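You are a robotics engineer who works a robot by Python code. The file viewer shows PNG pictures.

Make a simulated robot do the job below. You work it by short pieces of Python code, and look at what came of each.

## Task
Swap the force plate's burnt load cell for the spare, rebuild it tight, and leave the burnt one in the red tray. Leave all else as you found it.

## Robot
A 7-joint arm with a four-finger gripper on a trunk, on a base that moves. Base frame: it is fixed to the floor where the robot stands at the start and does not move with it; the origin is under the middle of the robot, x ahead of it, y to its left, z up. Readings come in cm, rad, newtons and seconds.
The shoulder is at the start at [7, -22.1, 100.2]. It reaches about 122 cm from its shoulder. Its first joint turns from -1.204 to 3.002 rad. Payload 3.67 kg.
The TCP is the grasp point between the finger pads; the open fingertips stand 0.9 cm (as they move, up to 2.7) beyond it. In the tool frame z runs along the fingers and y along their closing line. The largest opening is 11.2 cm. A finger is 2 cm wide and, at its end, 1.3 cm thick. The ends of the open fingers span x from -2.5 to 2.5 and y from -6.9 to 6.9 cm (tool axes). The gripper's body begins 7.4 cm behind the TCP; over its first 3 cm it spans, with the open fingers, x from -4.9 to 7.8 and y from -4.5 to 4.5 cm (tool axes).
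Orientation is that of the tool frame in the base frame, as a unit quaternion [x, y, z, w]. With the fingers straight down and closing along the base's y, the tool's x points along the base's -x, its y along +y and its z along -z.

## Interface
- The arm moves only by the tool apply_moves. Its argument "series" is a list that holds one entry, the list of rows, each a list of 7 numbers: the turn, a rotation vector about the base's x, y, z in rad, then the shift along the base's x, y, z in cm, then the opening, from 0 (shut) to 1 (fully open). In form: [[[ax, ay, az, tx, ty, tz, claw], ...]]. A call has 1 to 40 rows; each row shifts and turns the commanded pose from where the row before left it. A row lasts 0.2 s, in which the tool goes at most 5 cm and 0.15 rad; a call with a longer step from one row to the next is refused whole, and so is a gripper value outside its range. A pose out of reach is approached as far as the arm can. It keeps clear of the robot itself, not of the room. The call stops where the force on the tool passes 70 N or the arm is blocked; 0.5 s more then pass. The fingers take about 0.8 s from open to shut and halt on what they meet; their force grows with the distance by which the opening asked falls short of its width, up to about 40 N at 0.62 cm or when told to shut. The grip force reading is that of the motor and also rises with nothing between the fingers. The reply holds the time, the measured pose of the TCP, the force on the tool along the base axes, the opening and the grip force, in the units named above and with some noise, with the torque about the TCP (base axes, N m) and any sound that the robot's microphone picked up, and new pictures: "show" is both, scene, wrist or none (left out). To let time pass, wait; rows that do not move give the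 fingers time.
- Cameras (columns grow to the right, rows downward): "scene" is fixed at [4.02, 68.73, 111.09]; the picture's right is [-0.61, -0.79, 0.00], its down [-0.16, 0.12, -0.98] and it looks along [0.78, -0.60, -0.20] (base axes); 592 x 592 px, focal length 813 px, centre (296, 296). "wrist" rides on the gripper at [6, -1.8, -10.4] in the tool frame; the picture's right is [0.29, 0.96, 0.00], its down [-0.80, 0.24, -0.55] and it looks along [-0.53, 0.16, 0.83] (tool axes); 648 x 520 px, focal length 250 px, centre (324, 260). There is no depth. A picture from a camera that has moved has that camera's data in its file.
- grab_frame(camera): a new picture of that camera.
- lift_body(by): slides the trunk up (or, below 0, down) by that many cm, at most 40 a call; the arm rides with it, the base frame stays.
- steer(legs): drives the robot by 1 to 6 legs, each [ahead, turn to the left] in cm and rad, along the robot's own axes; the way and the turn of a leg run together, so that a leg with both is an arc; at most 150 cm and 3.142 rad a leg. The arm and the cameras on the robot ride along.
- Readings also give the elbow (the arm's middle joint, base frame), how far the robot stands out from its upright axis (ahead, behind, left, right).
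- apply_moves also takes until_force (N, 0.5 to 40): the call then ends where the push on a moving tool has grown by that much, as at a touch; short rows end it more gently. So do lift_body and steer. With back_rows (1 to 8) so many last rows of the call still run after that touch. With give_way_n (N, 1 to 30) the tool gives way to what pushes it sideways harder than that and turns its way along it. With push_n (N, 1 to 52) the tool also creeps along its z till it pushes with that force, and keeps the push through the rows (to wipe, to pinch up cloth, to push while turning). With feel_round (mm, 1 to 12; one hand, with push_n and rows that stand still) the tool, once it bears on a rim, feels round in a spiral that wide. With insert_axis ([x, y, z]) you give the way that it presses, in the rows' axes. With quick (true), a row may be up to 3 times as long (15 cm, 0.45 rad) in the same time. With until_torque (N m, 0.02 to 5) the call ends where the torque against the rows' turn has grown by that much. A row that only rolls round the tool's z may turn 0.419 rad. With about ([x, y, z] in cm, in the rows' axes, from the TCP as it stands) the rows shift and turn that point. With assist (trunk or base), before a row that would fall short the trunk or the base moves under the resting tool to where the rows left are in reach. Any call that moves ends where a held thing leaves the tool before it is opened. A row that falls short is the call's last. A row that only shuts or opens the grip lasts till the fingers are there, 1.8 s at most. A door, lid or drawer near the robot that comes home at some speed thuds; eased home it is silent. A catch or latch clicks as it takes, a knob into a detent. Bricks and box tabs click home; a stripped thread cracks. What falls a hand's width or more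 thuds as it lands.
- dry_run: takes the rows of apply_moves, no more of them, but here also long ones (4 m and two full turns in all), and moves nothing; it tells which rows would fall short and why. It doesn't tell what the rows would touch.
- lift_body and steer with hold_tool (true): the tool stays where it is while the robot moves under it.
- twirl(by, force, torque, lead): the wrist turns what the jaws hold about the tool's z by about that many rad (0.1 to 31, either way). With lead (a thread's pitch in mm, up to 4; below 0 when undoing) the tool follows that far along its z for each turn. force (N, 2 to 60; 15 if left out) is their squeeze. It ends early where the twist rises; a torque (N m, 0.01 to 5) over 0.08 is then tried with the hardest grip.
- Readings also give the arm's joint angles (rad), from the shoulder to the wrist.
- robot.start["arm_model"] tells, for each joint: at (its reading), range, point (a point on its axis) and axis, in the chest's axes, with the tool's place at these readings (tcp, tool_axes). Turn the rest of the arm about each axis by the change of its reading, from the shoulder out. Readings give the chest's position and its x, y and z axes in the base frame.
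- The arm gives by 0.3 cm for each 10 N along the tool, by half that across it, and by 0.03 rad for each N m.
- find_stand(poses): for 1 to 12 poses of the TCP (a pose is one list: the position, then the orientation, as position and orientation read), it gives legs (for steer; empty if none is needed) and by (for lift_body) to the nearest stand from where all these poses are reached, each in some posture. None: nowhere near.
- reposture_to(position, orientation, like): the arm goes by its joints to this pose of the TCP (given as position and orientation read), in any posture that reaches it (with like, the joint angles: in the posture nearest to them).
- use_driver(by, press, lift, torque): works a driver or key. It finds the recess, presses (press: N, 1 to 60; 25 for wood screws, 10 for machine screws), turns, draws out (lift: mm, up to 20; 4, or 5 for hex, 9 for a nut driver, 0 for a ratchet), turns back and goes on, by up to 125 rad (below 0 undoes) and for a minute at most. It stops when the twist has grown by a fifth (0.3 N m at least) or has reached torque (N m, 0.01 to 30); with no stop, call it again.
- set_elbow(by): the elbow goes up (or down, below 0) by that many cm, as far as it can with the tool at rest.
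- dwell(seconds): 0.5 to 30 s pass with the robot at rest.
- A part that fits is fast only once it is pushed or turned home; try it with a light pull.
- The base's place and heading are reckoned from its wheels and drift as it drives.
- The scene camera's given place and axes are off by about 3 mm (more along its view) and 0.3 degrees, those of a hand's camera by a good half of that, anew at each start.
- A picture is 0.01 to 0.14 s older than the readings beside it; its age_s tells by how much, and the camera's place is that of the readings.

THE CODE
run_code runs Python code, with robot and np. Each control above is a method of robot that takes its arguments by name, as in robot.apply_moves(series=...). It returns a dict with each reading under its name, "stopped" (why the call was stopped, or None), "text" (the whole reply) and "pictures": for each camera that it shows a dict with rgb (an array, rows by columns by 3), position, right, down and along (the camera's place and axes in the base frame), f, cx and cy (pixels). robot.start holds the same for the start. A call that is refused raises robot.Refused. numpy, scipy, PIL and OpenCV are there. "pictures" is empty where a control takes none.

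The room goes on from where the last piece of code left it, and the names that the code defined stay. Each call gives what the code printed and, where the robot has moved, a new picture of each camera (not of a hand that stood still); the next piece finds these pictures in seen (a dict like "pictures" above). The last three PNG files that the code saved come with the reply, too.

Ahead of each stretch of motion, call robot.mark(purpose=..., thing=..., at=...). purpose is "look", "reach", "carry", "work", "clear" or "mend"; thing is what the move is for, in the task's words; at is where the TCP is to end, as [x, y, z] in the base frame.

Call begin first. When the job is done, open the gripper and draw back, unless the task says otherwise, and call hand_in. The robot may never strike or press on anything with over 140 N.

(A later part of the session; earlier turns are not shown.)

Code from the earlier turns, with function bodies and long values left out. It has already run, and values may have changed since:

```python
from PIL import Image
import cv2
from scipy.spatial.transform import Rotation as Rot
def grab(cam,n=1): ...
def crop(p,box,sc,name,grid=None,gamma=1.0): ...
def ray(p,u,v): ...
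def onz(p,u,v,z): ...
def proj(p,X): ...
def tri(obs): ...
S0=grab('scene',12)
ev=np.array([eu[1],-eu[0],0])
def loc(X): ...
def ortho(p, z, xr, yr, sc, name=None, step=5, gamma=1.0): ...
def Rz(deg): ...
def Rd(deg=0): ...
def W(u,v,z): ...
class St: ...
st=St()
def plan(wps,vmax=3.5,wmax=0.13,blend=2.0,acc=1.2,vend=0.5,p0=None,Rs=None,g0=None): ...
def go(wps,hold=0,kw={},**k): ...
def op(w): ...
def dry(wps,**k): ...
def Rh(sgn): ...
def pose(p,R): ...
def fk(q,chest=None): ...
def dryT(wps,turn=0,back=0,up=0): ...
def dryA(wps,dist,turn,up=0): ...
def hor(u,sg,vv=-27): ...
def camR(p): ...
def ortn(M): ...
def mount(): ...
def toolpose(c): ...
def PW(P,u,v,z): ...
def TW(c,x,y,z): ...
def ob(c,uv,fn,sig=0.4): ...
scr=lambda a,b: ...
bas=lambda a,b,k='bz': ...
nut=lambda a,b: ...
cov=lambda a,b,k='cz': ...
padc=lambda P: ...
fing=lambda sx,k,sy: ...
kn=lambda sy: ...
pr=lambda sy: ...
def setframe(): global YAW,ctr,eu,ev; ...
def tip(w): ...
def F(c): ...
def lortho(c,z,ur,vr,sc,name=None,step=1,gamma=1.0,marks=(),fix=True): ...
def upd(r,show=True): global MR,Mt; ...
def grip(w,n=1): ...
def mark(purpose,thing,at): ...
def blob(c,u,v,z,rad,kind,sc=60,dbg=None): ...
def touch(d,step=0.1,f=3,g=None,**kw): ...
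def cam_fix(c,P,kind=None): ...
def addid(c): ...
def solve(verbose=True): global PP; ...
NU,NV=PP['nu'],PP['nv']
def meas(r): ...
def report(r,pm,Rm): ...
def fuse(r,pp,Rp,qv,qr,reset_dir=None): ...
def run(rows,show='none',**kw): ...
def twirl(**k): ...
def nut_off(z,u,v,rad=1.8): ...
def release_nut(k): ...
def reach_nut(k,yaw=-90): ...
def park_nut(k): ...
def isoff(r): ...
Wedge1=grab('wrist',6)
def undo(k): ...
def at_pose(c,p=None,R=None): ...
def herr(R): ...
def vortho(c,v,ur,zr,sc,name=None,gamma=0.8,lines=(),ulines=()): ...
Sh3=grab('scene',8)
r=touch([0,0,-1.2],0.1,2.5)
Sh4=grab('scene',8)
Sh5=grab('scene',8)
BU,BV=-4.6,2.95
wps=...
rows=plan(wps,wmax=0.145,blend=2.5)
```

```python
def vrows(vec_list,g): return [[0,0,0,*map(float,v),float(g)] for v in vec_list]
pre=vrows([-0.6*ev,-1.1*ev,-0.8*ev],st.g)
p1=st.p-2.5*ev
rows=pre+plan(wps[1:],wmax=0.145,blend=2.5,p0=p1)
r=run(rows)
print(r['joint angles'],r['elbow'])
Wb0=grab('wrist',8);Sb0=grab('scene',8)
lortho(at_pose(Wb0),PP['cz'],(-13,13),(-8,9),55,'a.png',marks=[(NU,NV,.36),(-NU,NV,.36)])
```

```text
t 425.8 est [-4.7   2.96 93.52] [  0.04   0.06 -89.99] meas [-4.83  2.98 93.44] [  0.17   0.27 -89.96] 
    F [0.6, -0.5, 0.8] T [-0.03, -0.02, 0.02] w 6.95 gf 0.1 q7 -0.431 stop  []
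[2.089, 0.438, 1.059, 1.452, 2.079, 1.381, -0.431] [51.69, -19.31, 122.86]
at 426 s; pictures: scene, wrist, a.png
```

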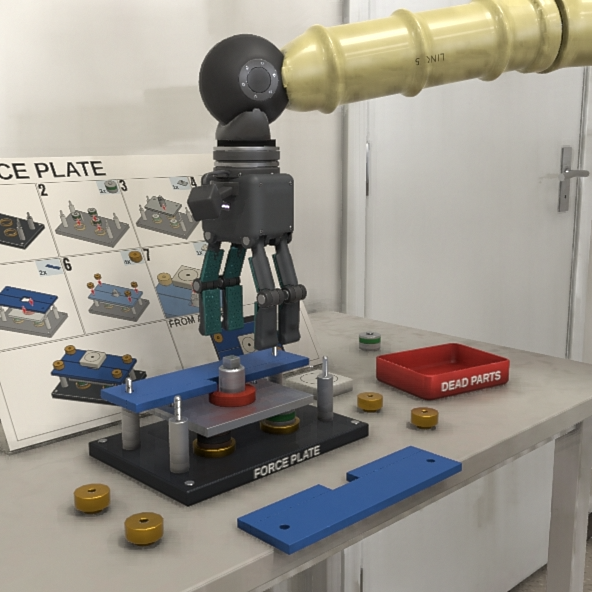

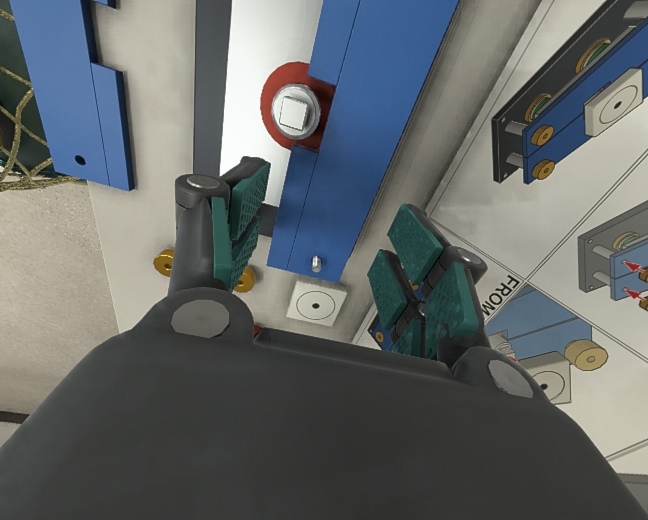

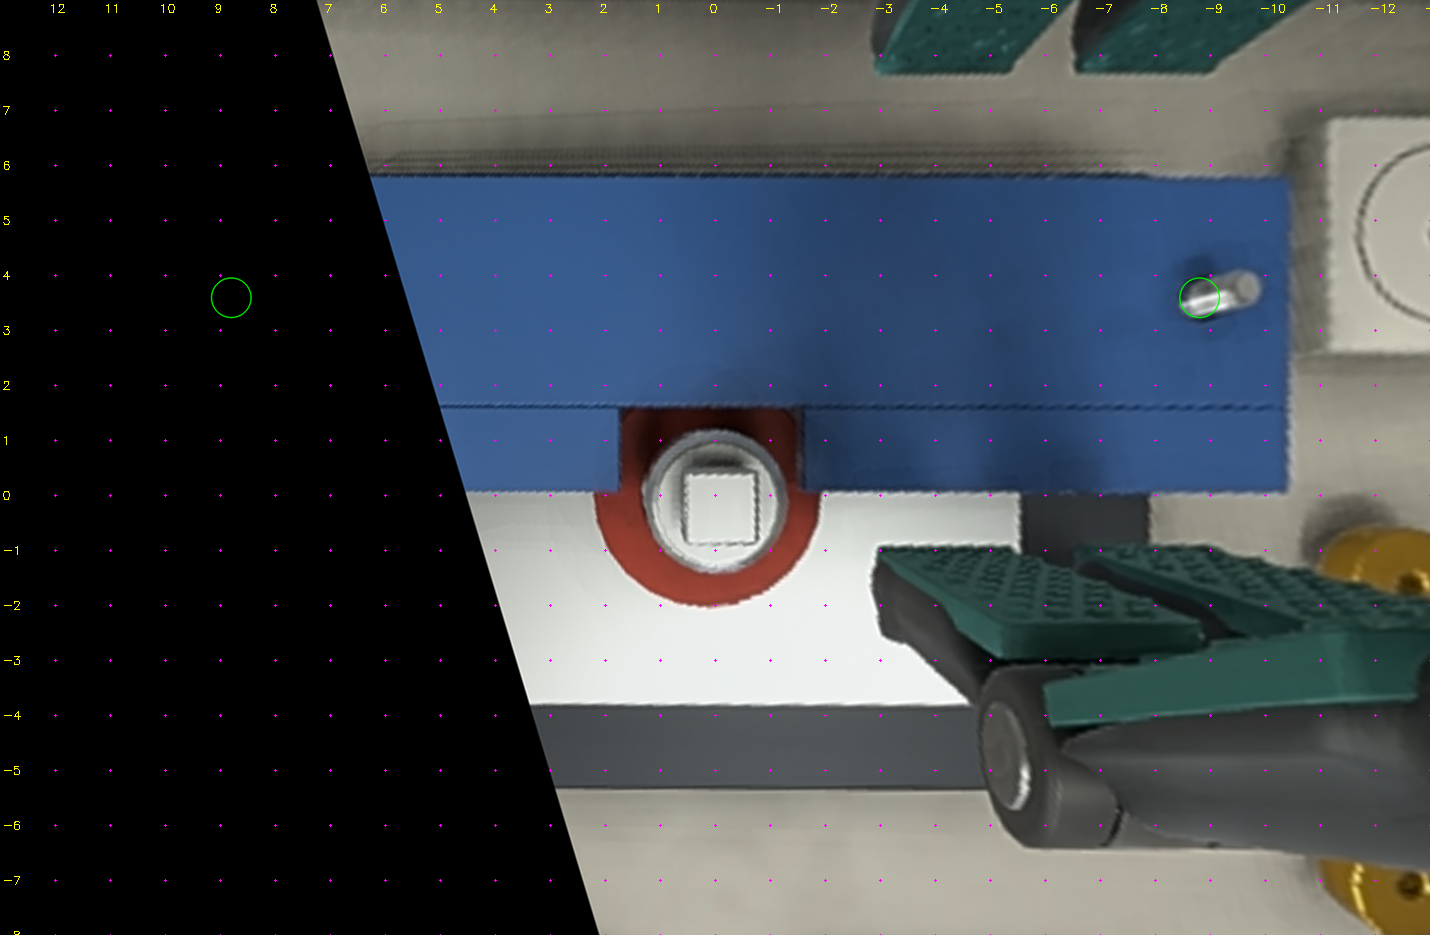

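```python
go([(W(BU,2.93,90.4),Rd(-90),op(6.5))],vmax=1.6,vend=0.3)
grip(0,2)
BCG=(st.p.copy(),st.R);Wb1=grab('wrist',6);Sb1=grab('scene',8)
BPARK=(19.4,6.0)
mark('carry','rear cover half',W(*BPARK,84.65))
r=run([[0,0,0,0,0,0.3,0]]*12,until_force=9)
Wb2=grab('wrist',6);Sb2=grab('scene',8)
crop(Sb2,(90,290,380,460),5,'b.png',20,0.8)
```

```text
t 427.0 est [-4.62  2.96 90.36] [  0.02   0.05 -89.99] meas [-4.67  3.02 90.28] [  0.12   0.27 -89.94] 
    F [-0.2, -1.4, -0.2] T [-0.03, 0.02, 0.05] w 6.55 gf 0.0 q7 -0.421 stop  []
t 427.9 est [-4.59  2.99 90.38] [  0.01   0.02 -89.96] meas [-4.49  3.07 90.45] [ -0.05  -0.12 -89.85] 
    F [-0.9, -1.2, 1.6] T [-0.08, 0.0, -0.07] w 5.69 gf 39.2 q7 -0.419 stop  ['mean force: [-0.36, -0.21, 0.71]']
t 430.8 est [-4.58  2.97 93.97] [  0.    -0.01 -89.95] meas [-4.54  2.89 93.95] [ -0.06  -0.2  -89.84] 
    F [0.4, 0.6, -1.3] T [-0.04, 0.0, 0.0] w 5.69 gf 39.9 q7 -0.429 stop  []
at 431 s; pictures: scene, wrist, b.png
```

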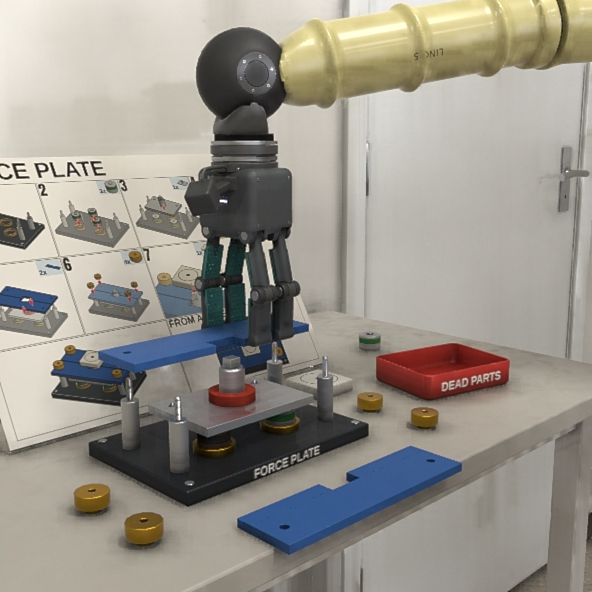

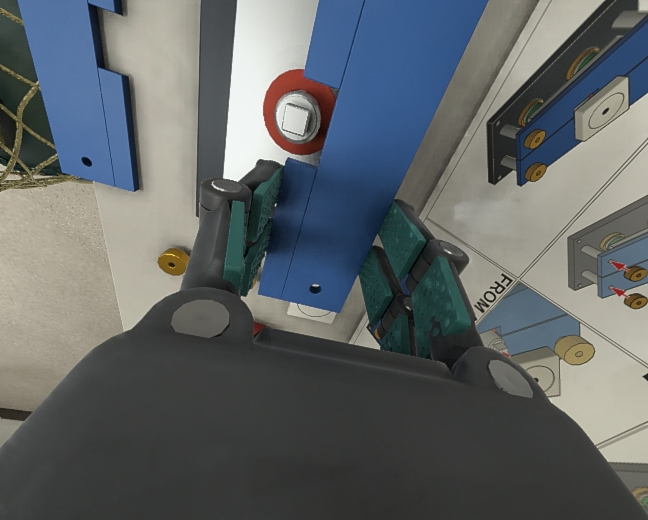

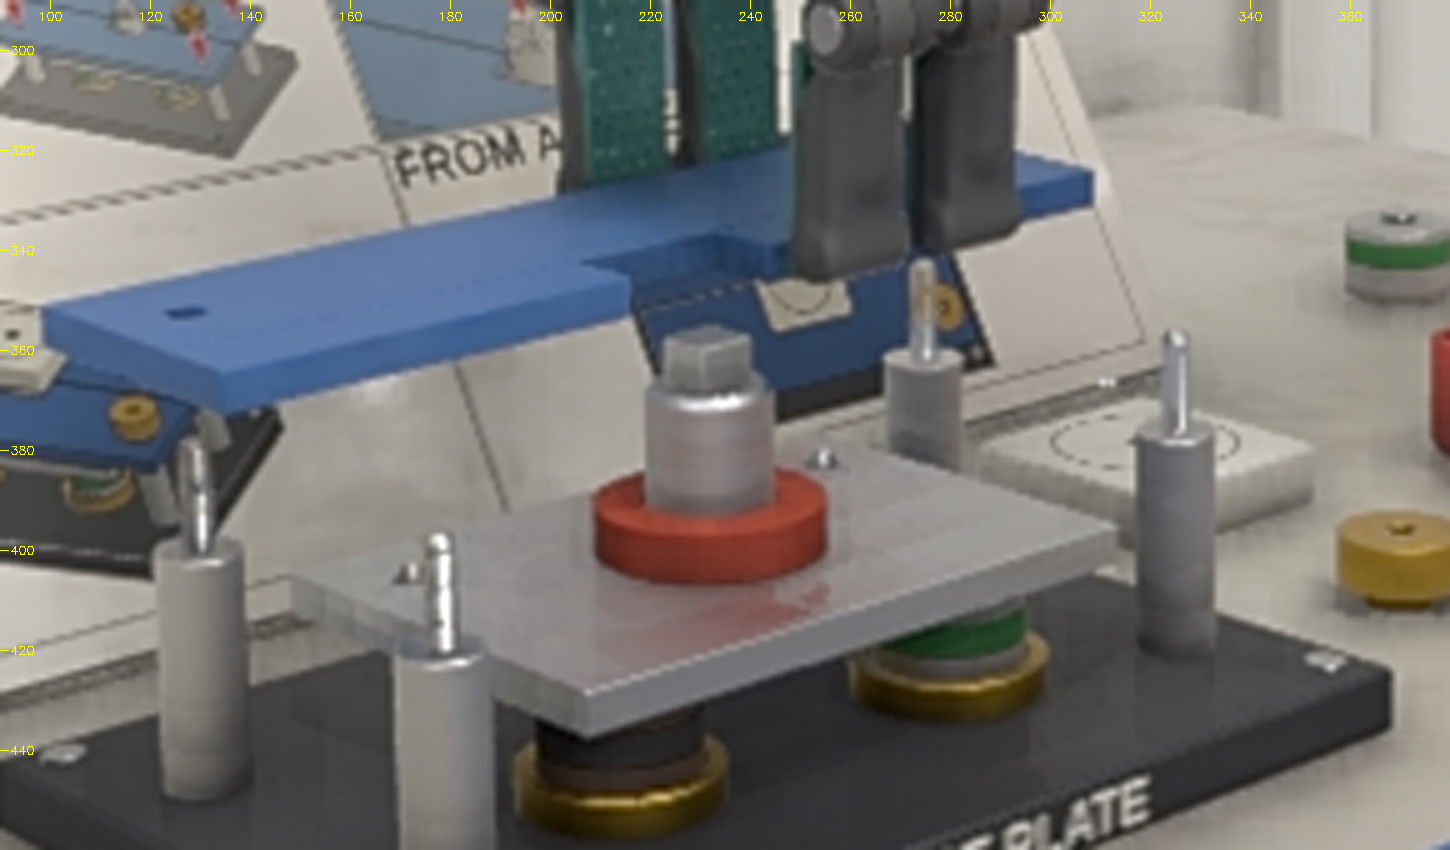

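```python
BCHOV=(st.p.copy(),st.R)
r=go([(W(BU+2,3.3,94.5),None,None),(W(*BPARK,94.3),None,None),(W(*BPARK,85.3),None,None)],blend=2.0,vmax=3.2)
r=touch([0,0,-1.2],0.12,2.5)
Wb3=grab('wrist',6)
```

```text
t 434.0 est [19.45  6.   85.29] [ -0.    -0.04 -89.93] meas [19.54  6.01 85.26] [ -0.03  -0.21 -89.79] 
    F [-0.1, -0.6, -1.5] T [-0.06, 0.03, -0.01] w 5.69 gf 39.2 q7 -0.51 stop  []
t 436.2 est [19.45  6.01 84.67] [ -0.01  -0.06 -89.92] meas [19.44  6.03 84.67] [ -0.1   -0.21 -89.85] 
    F [-0.6, -0.2, -0.9] T [-0.04, 0.01, -0.01] w 5.69 gf 39.6 q7 -0.508 stop stopped in row 8: the force on the tool changed by as much as was asked; the commanded pos []
at 436 s; pictures: scene, wrist
```

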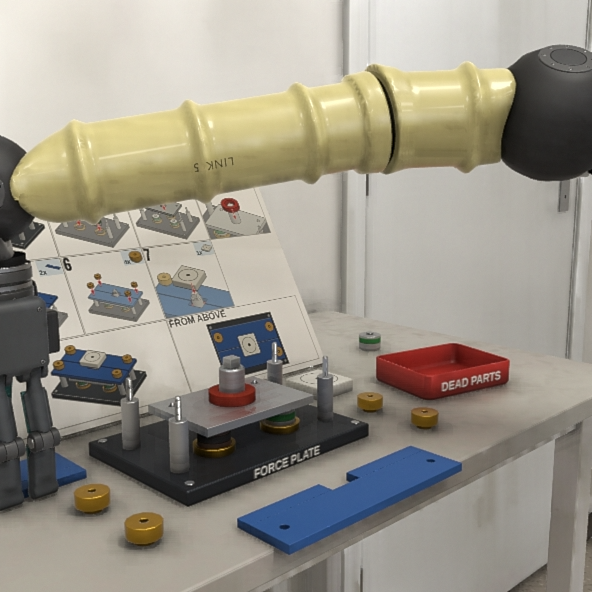

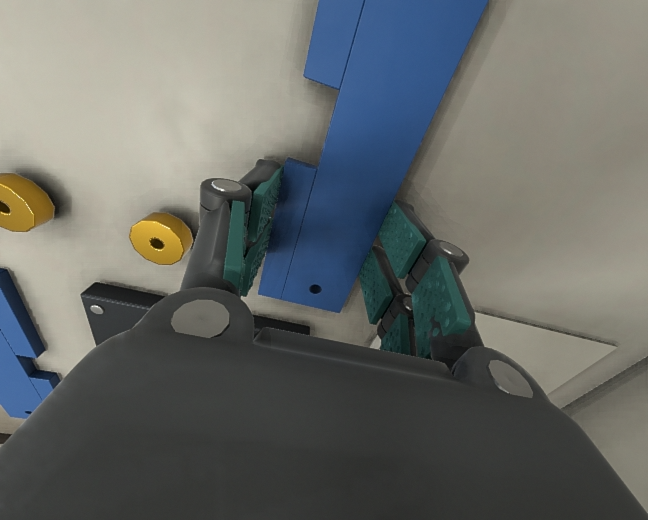

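```python
BCSET=(st.p.copy(),st.R)
mark('clear','rear cover half',st.p+[0,0,3])
grip(6.6)
Wb4=grab('wrist',4)
mark('reach','carrier plate post',W(0,0,90.55))
r=go([(W(19.4,6,88),None,None),(W(18,5.5,95.5),None,op(5)),(W(0,0,96.3),Rd(-90),op(3.8)),(W(0,0,94.0),None,None)],blend=2.5,vend=0.4)
Wc0=grab('wrist',8)
c=at_pose(Wc0)
a=lortho(c,86.45,(-8,8),(-6,6),60);b=lortho(c,90.65,(-2,2),(-3,3),120,marks=[(0,0,1.2)])
Image.fromarray(np.hstack([a,b])).save('a.png')
```

```text
t 436.8 est [19.44  6.02 84.67] [ -0.03  -0.07 -89.91] meas [19.44  6.06 84.66] [ -0.12  -0.21 -89.84] 
    F [-0.2, 0.0, 0.4] T [0.01, 0.04, 0.04] w 6.58 gf 0.3 q7 -0.51 stop  ['mean force: [-0.18, -0.31, -0.29]']
t 439.9 est [ 0.01 -0.01 93.99] [ -0.    -0.   -89.99] meas [ 0.03 -0.03 93.98] [ -0.01  -0.04 -89.86] 
    F [0.1, -0.2, -0.3] T [0.04, -0.02, 0.03] w 3.8 gf 0.1 q7 -0.36 stop  []
at 440 s; pictures: scene, wrist, a.png
```

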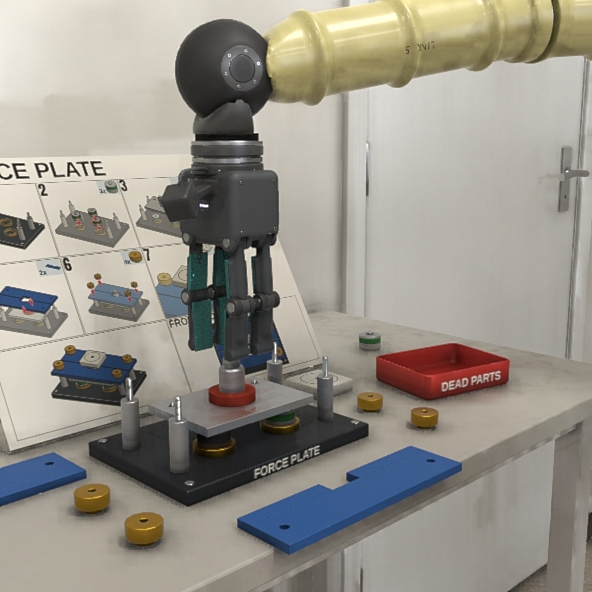

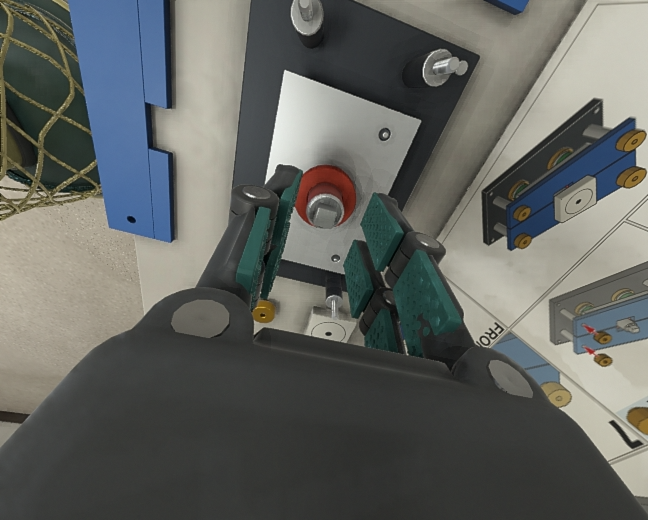

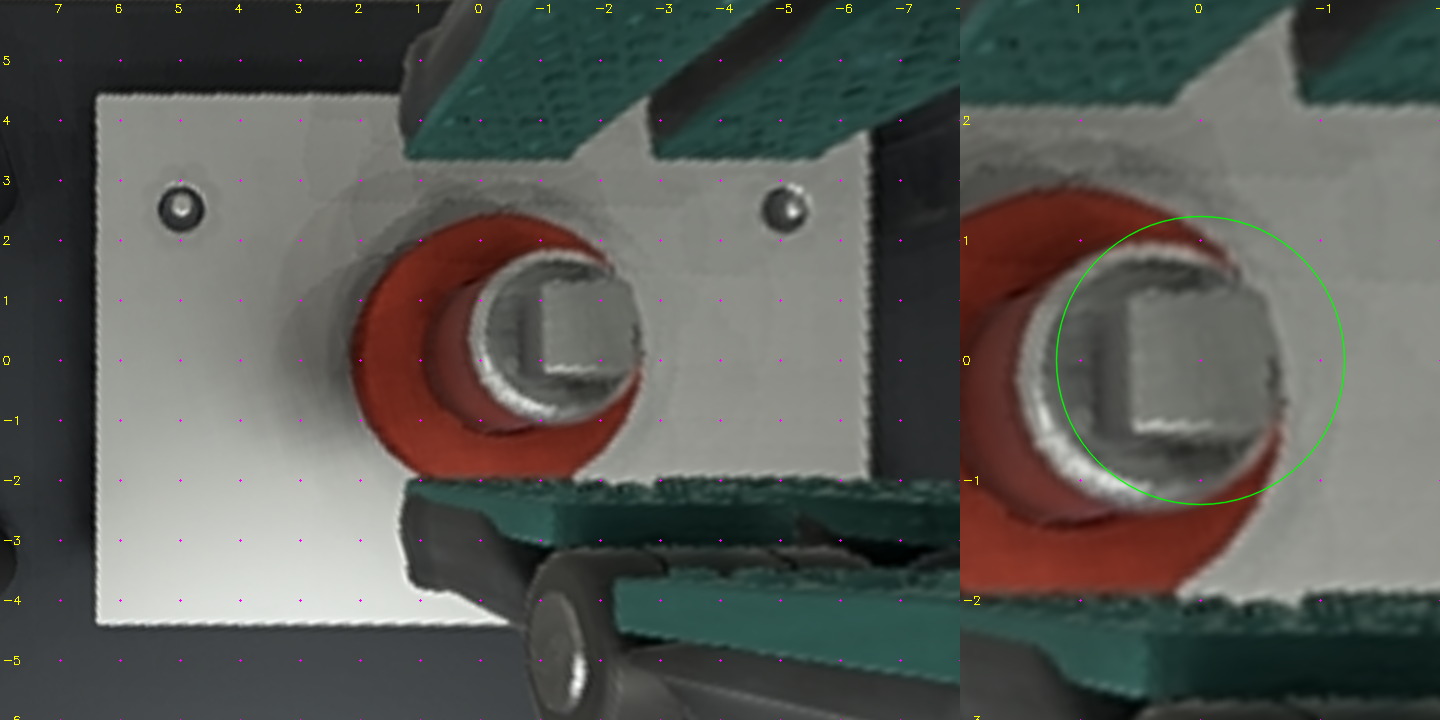

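```python
go([(W(0,0,90.6),Rd(-90),op(3.2))],vmax=1.6,vend=0.3)
grip(0,2)
CG=(st.p.copy(),st.R);Wc1=grab('wrist',8);Sc1=grab('scene',8)
CPARK=(26,-6.5)
mark('carry','carrier plate with red ring',W(*CPARK,87))
r=run([[0,0,0,0,0,0.3,0]]*8,until_force=10)
Wc2=grab('wrist',8);Sc2=grab('scene',8)
crop(Sc2,(110,320,350,480),6,'b.png',20,0.8)
```

```text
t 441.0 est [ 0.01  0.   90.59] [ -0.01  -0.   -89.98] meas [ 0.03  0.02 90.57] [ -0.11  -0.01 -89.79] 
    F [-0.2, -0.4, -0.8] T [0.01, 0.02, -0.02] w 3.21 gf 0.0 q7 -0.349 stop  []
t 441.8 est [ 0.01  0.01 90.58] [ -0.02   0.   -89.96] meas [ 0.    0.04 90.56] [ -0.12   0.02 -89.79] 
    F [-0.8, -0.9, 0.5] T [-0.01, 0.0, -0.04] w 2.14 gf 39.6 q7 -0.349 stop  ['mean force: [-0.19, -0.45, 0.04]']
t 443.9 est [ 0.02  0.   92.97] [ -0.03  -0.   -89.95] meas [ 0.07 -0.04 92.91] [ -0.08  -0.03 -89.85] 
    F [-0.1, 0.3, -2.4] T [-0.05, 0.01, 0.03] w 2.14 gf 40.1 q7 -0.356 stop  []
at 444 s; pictures: scene, wrist, b.png
```

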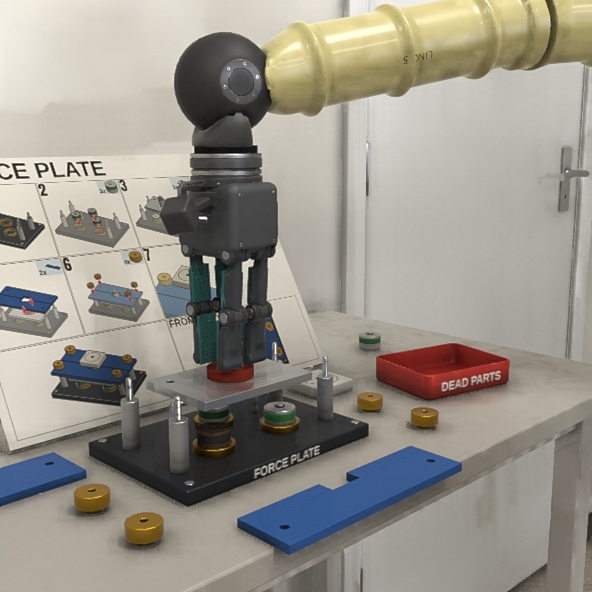

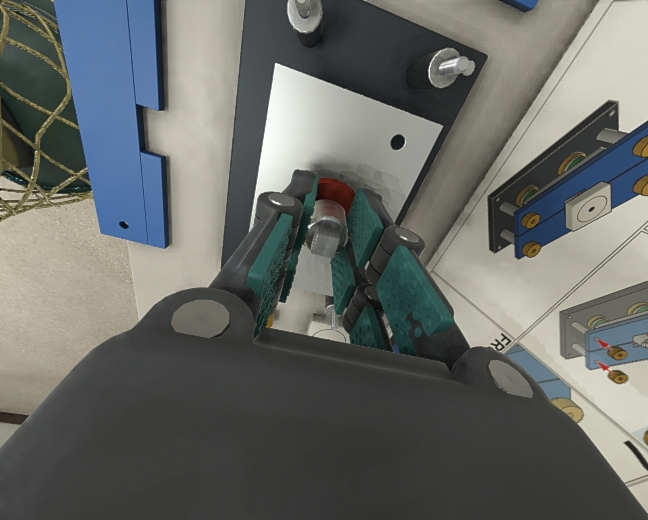

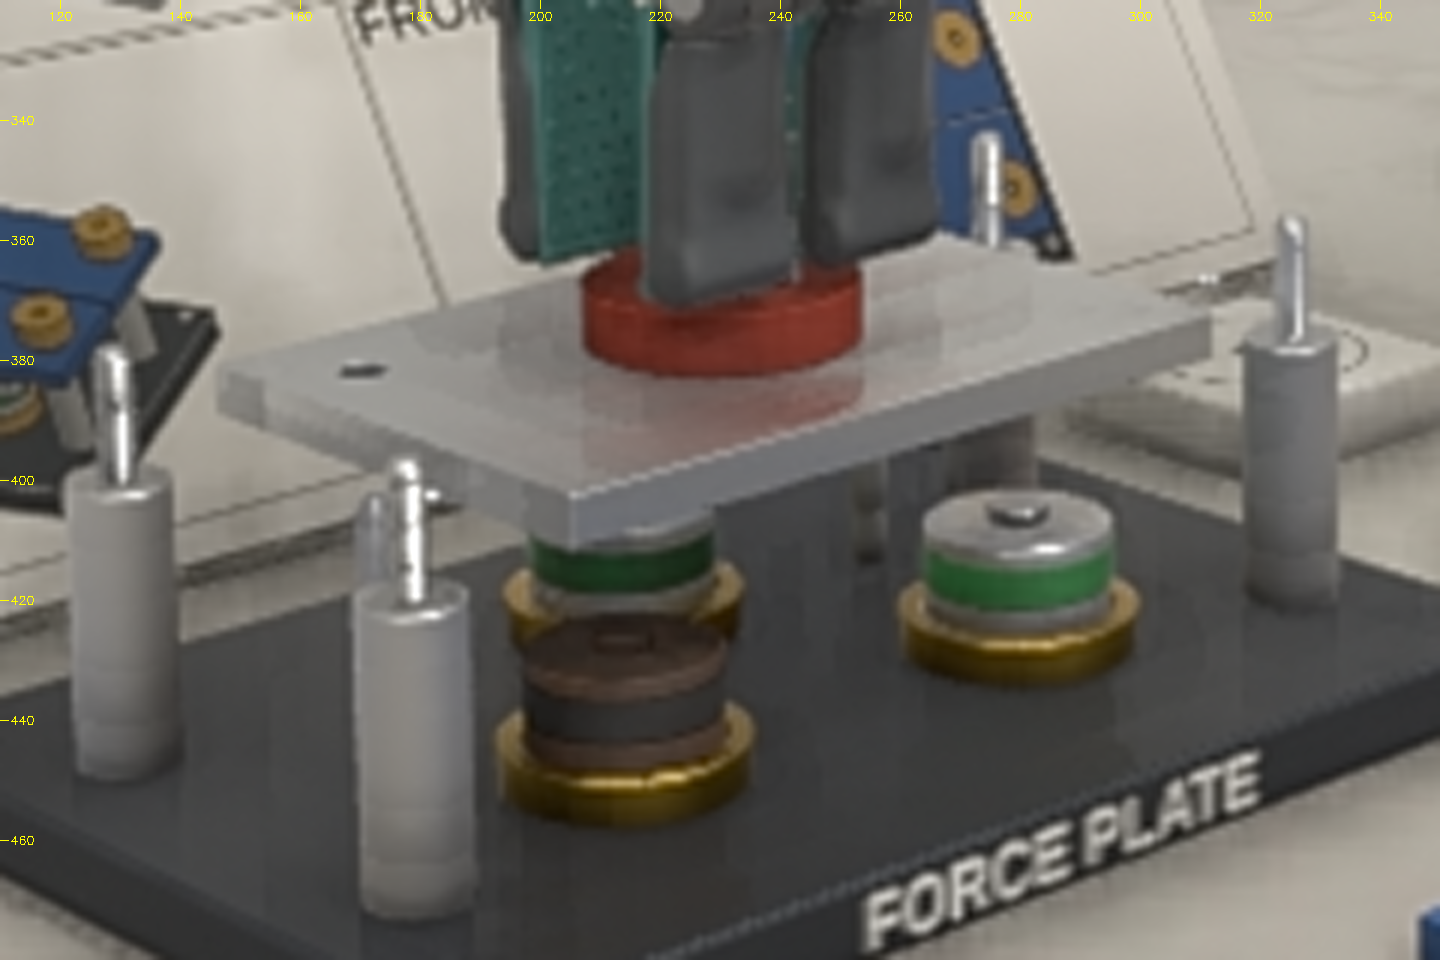

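```python
CHOV=(st.p.copy(),st.R)
r=go([(W(0,0,96.8),None,None),(W(*CPARK,96.8),None,None),(W(*CPARK,87.6),None,None)],blend=1.8,vmax=3.2)
r=touch([0,0,-1.2],0.12,3.0)
Wc3=grab('wrist',6);Sc3=grab('scene',10)
crop(Sc3,(110,350,350,490),6,'b.png',20,0.8)
```

```text
t 448.0 est [26.01 -6.51 87.56] [ -0.04  -0.01 -89.94] meas [26.02 -6.52 87.49] [ -0.15  -0.05 -89.85] 
    F [0.0, 0.6, -2.0] T [0.0, 0.01, 0.01] w 2.14 gf 40.0 q7 -0.272 stop  []
t 450.3 est [26.01 -6.5  86.85] [ -0.05  -0.01 -89.94] meas [26.03 -6.47 86.85] [ -0.14  -0.05 -89.86] 
    F [-0.3, 0.2, -2.7] T [-0.09, 0.07, 0.03] w 2.14 gf 39.4 q7 -0.272 stop stopped in row 9: the force on the tool changed by as much as was asked; the commanded pos []
at 450 s; pictures: scene, wrist, b.png
```

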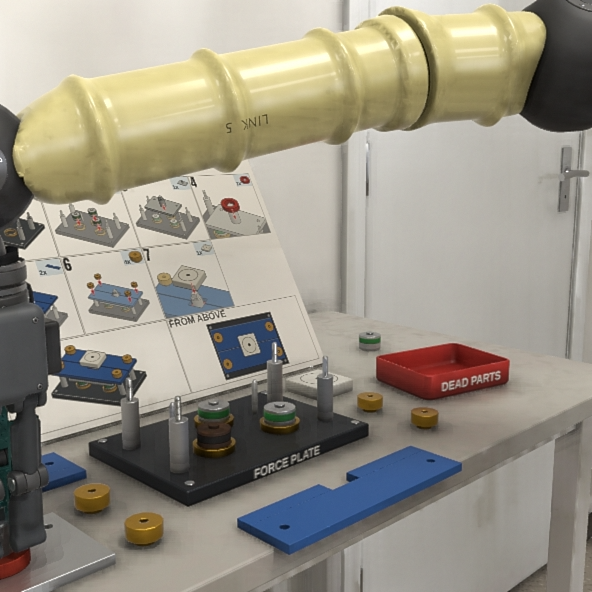

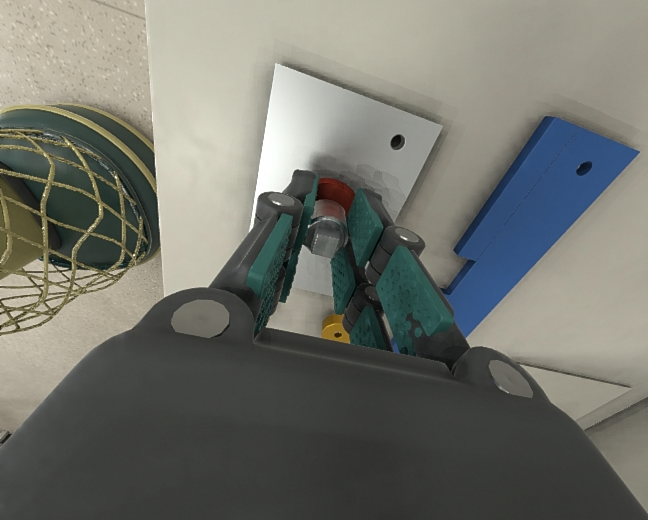

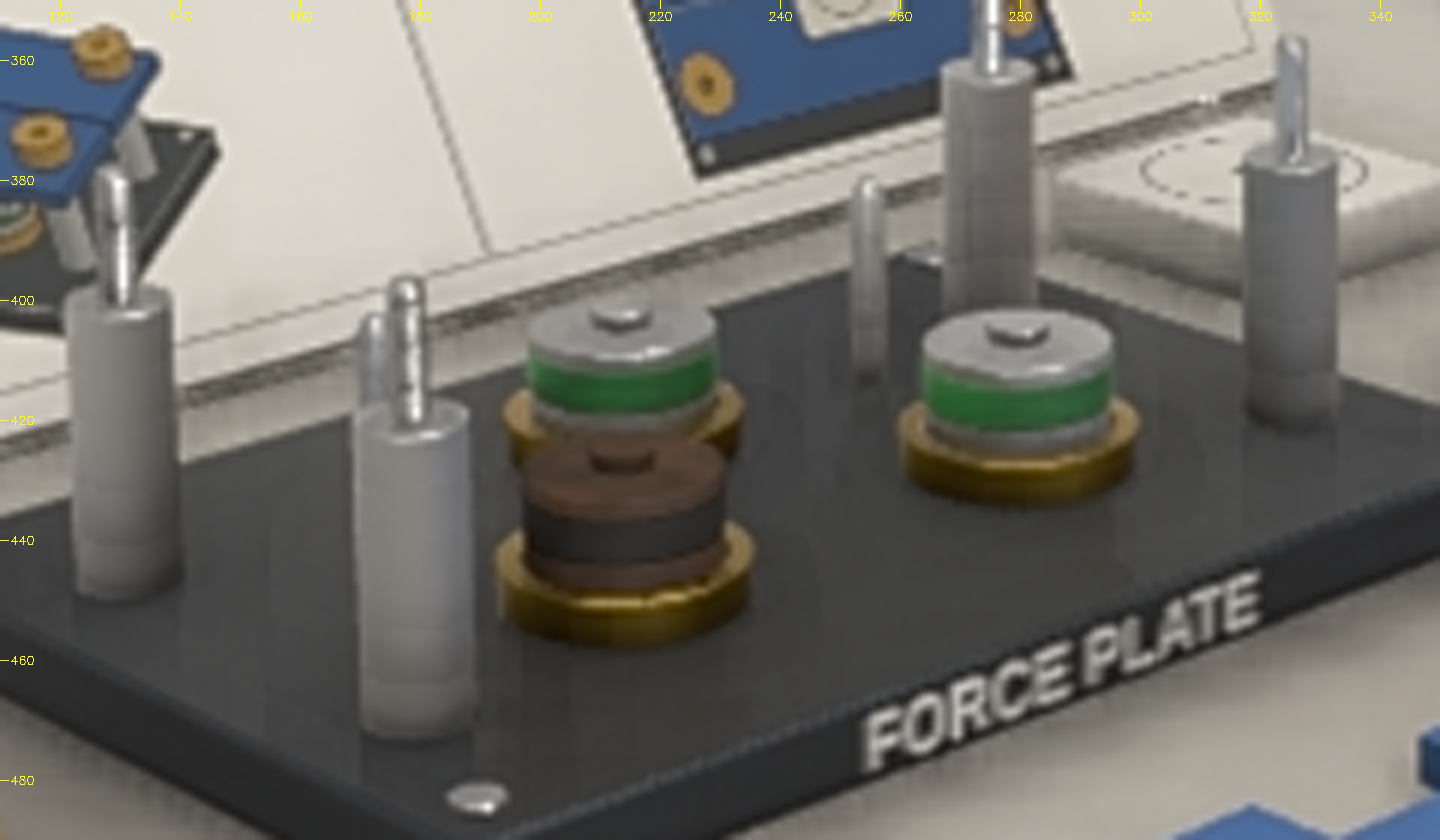

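```python
CSET=(st.p.copy(),st.R)
mark('clear','carrier plate',st.p+[0,0,4])
grip(3.4)
Wc4=grab('wrist',6)
mark('reach','burnt load cell',W(4.0,-2.25,86.9))
r=go([(W(*CPARK,90.5),None,None),(W(24.5,-6.2,95),None,None),(W(4.0,-2.25,95.5),Rd(-90),op(4.0)),(W(4.0,-2.25,90.0),None,None)],blend=2.2,vend=0.4)
Wd0=grab('wrist',8)
c=at_pose(Wd0)
a=lortho(c,85.4,(-7,10),(-6,6),60,gamma=0.7,marks=[(4,-2.25,1.5),(0,2.5,1.5),(-4,-2.25,1.5)]);b=lortho(c,83.9,(1.5,6.5),(-5.5,0.5),120,gamma=0.7,marks=[(4,-2.25,1.9)])
Image.fromarray(np.hstack([a,b])).save('a.png')
```

```text
t 450.9 est [26.02 -6.49 86.84] [ -0.05  -0.01 -89.93] meas [26.03 -6.45 86.84] [ -0.15  -0.04 -89.86] 
    F [0.8, 0.1, 0.1] T [0.01, 0.0, 0.01] w 3.38 gf 0.0 q7 -0.272 stop  ['mean force: [-0.14, 0.1, -0.57]']
t 454.0 est [ 4.   -2.22 89.95] [  0.     0.   -90.03] meas [ 4.   -2.16 89.88] [  0.04   0.03 -90.36] 
    F [0.0, 0.4, -0.4] T [0.04, 0.0, 0.0] w 3.94 gf 0.0 q7 -0.286 stop  []
at 454 s; pictures: scene, wrist, a.png
```

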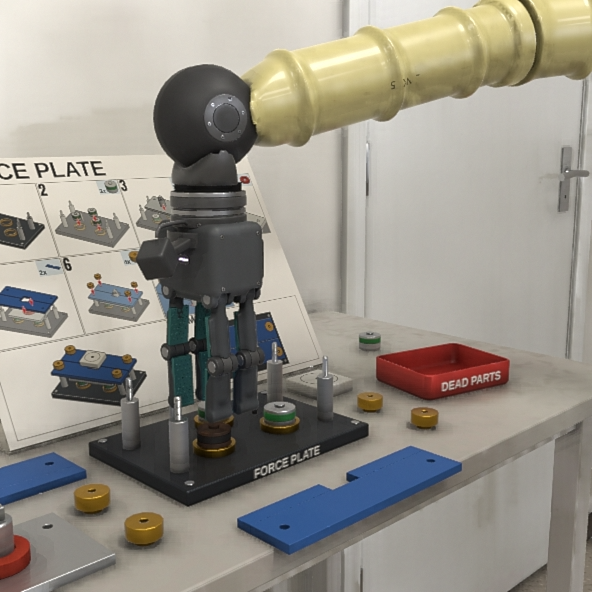

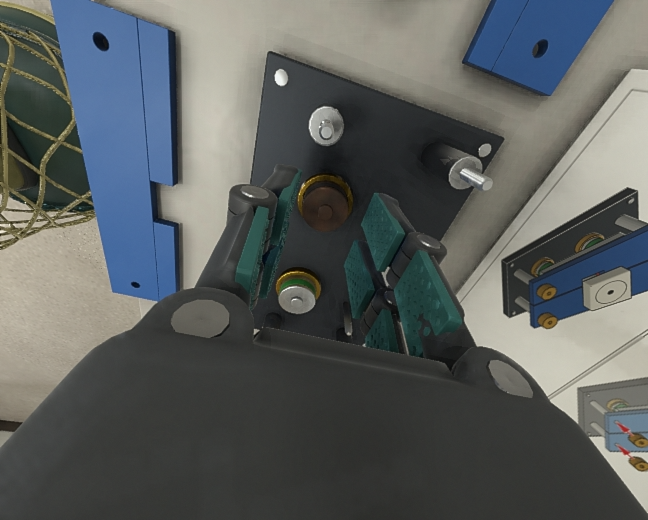

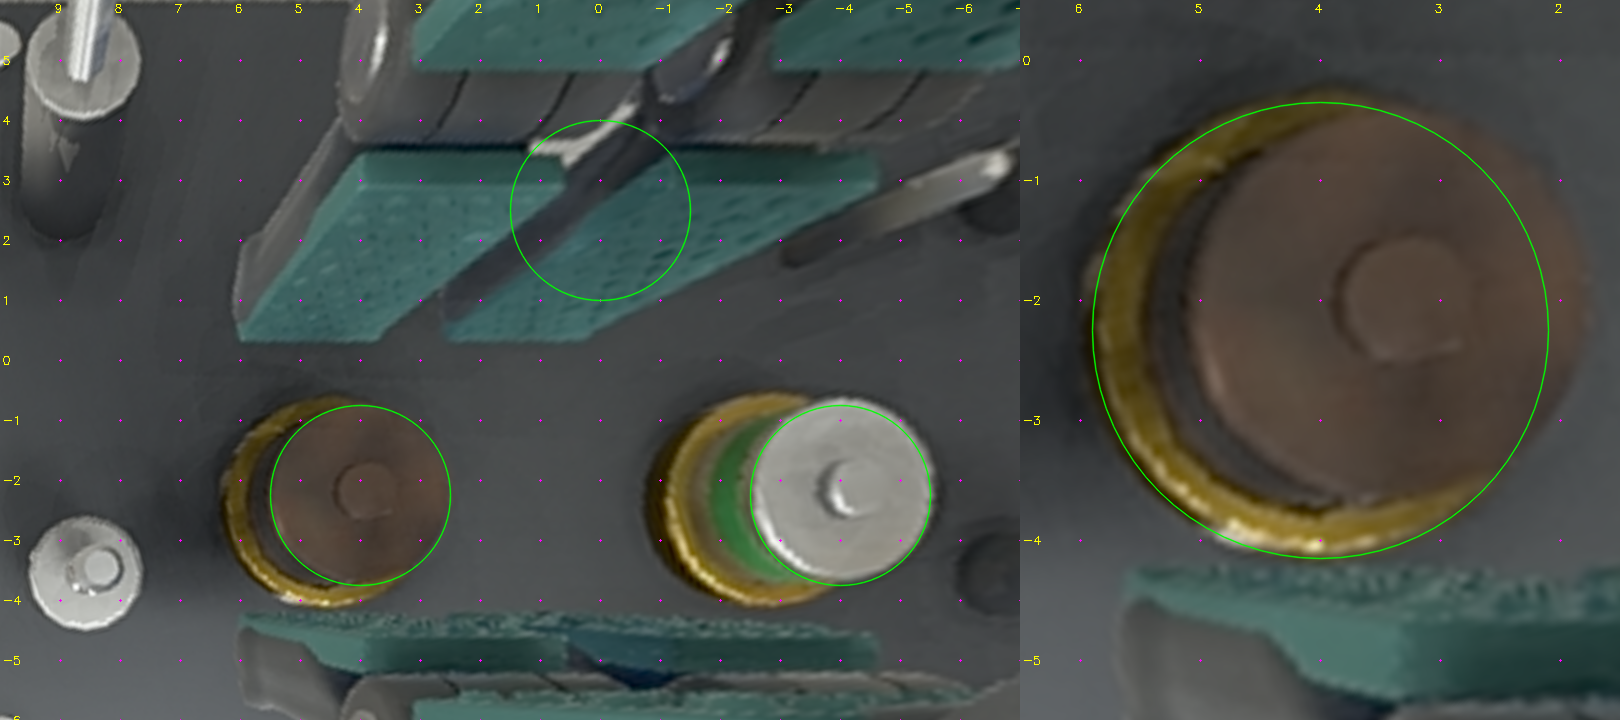

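```python
go([(W(4.0,-2.19,86.92),Rd(-90),op(3.8))],vmax=1.6,vend=0.3)
grip(0,2)
DG=(st.p.copy(),st.R);Wd1=grab('wrist',8);Sd1=grab('scene',8)
Sf=F(S0)
tr=[loc(onz(Sf,*uv,84.95)) for uv in[(376.5,356.5),(429.5,377),(509.5,360),(455,343)]];print(tr)
TRAY=np.mean(tr,0)[:2];print(TRAY)
mark('carry','burnt load cell',W(*TRAY,86))
r=run([[0,0,0,0,0,0.3,0]]*6,until_force=15)
Wd2=grab('wrist',8);Sd2=grab('scene',8)
crop(Sd2,(150,370,310,480),8,'b.png',20,0.8)
lortho(Wedge1,85,(-40,-20),(-12,8),40,'a.png')
```

```text
t 455.4 est [ 3.94 -2.2  86.93] [ -0.     0.   -89.99] meas [ 3.8  -2.23 86.95] [ -0.     0.02 -89.84] 
    F [-0.1, -0.6, -0.9] T [0.02, -0.01, 0.02] w 3.79 gf 0.0 q7 -0.284 stop  []
t 456.6 est [ 3.92 -2.22 86.93] [  0.     0.   -89.97] meas [ 3.84 -2.27 86.93] [  0.     0.03 -89.84] 
    F [0.1, -0.2, 0.0] T [-0.01, -0.03, 0.05] w 2.84 gf 39.6 q7 -0.284 stop  ['mean force: [0.1, 0.05, -0.04]']
[array([-25.47,   3.74,  84.95]), array([-23.14,  -5.68,  84.95]), array([-35.28,  -8.2 ,  84.95]), array([-37.39,   0.85,  84.95])]
[-30.32  -2.32]
t 458.3 est [ 3.92 -2.22 88.76] [ -0.01   0.01 -89.96] meas [ 3.94 -2.25 88.88] [ -0.09   0.1  -89.76] 
    F [-0.9, 0.2, -0.5] T [-0.01, -0.04, 0.01] w 2.84 gf 39.9 q7 -0.29 stop  []
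at 458 s; pictures: scene, wrist, b.png, a.png
```

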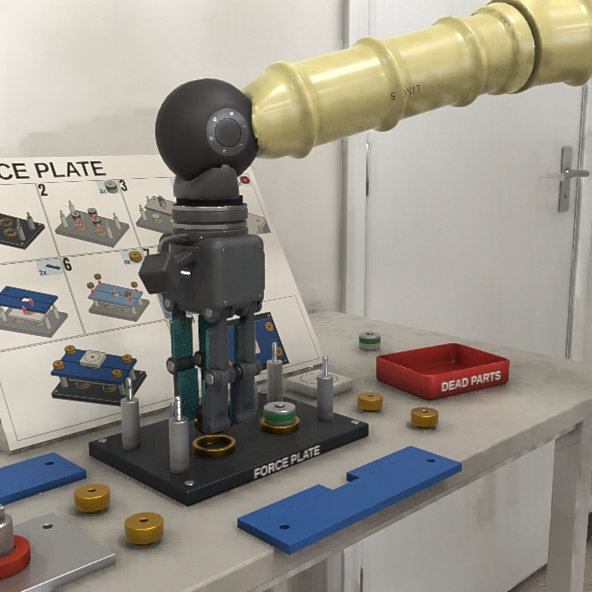

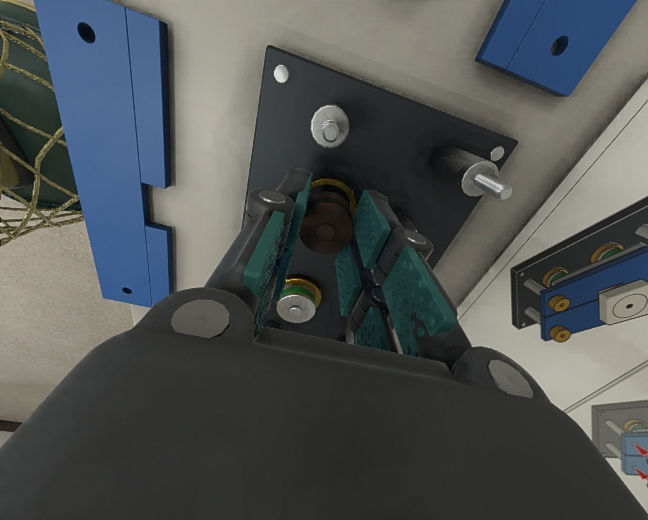

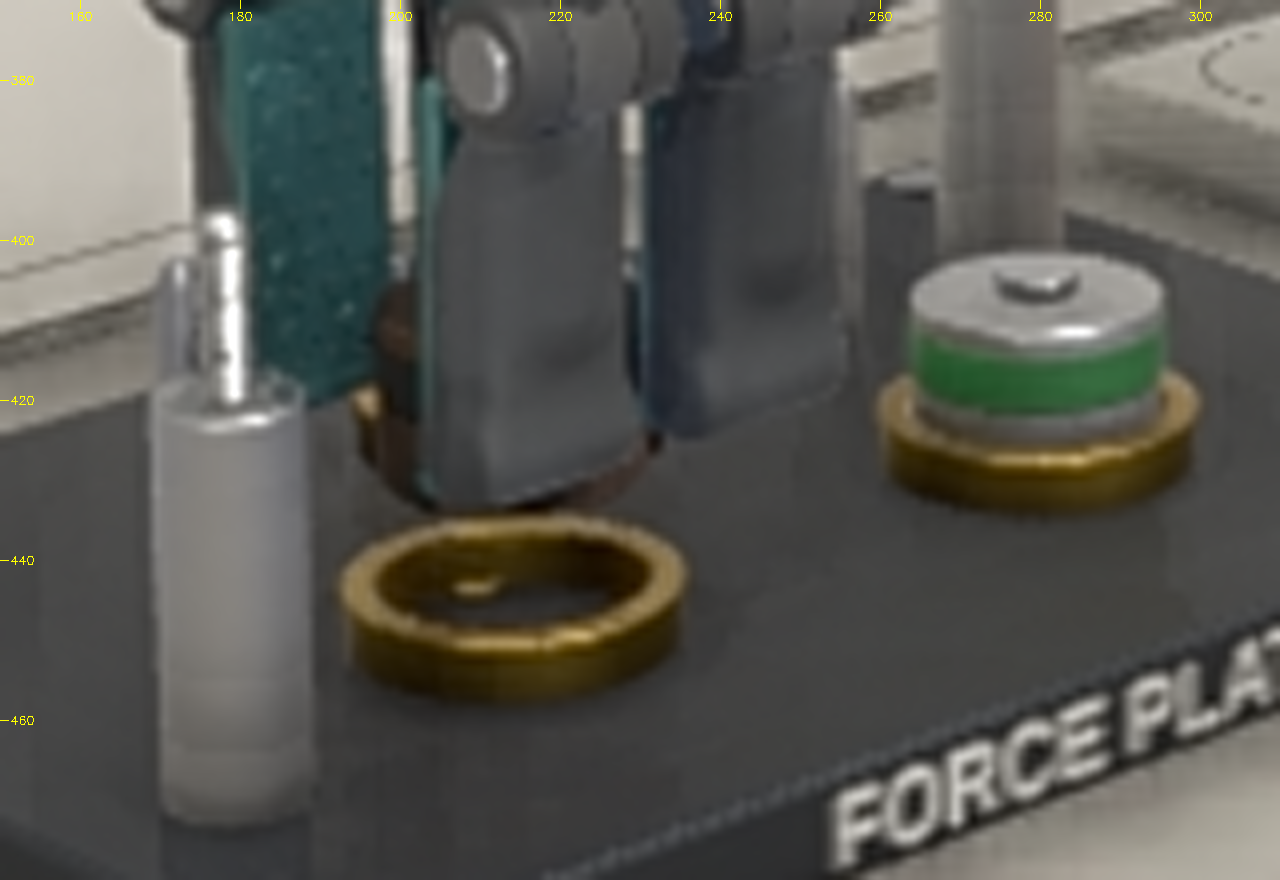

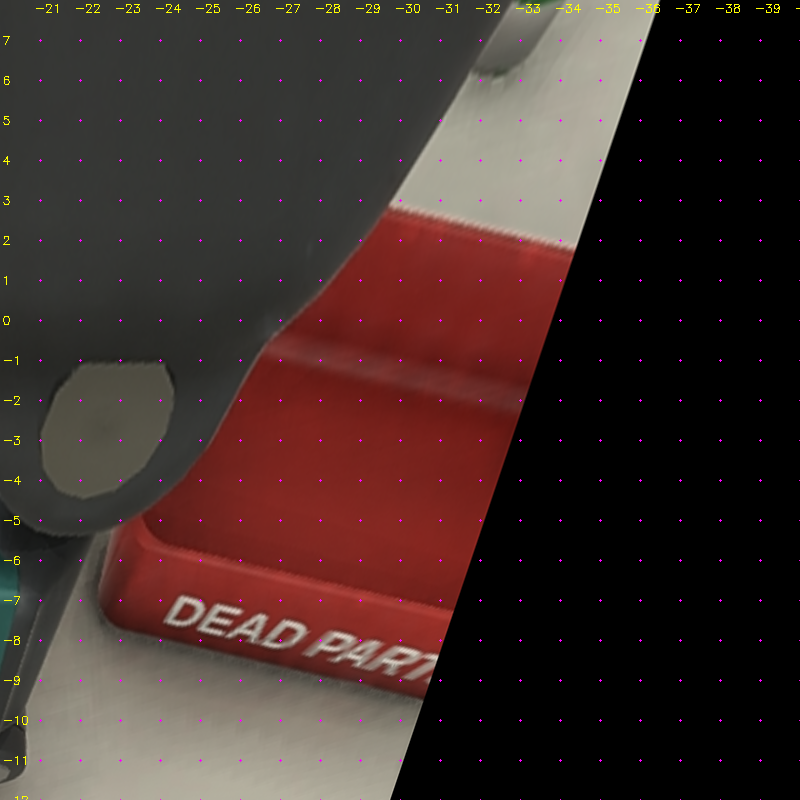

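```python
r=go([(W(3.92,-2.22,96.2),None,None),(W(*TRAY,96.0),Rd(-12),None),(W(*TRAY,86.7),None,None)],blend=2.2,vmax=3.8,wmax=0.145)
r=touch([0,0,-1.4],0.12,2.5)
We0=grab('wrist',6);Se0=grab('scene',10)
Sf=F(Se0)
crop(Se0,(180,390,310,470),10,'b.png',10,0.7)
print([loc(onz(Sf,369.8,334.3,z)) for z in(84.1,84.2,84.3,84.4)])
lortho(at_pose(We0),84.2,(-44,-20),(-10,20),35,'a.png')
```

```text
t 462.5 est [-30.33  -2.28  86.65] [ -0.01   0.05 -11.97] meas [-30.34  -2.23  86.61] [ -0.07   0.3  -11.84] 
    F [0.1, 0.0, -1.5] T [-0.01, 0.0, 0.0] w 2.84 gf 39.9 q7 -1.819 stop  []
t 464.5 est [-30.35  -2.28  85.93] [ -0.03   0.08 -11.95] meas [-30.4   -2.28  85.93] [ -0.11   0.21 -11.85] 
    F [-0.1, -0.5, 1.4] T [0.0, -0.03, -0.01] w 2.84 gf 39.8 q7 -1.817 stop stopped in row 8: the force on the tool changed by as much as was asked; the commanded pos []
[array([-35.9 ,  13.63,  84.1 ]), array([-35.59,  13.37,  84.2 ]), array([-35.28,  13.11,  84.3 ]), array([-34.97,  12.85,  84.4 ])]
at 465 s; pictures: scene, wrist, b.png, a.png
```

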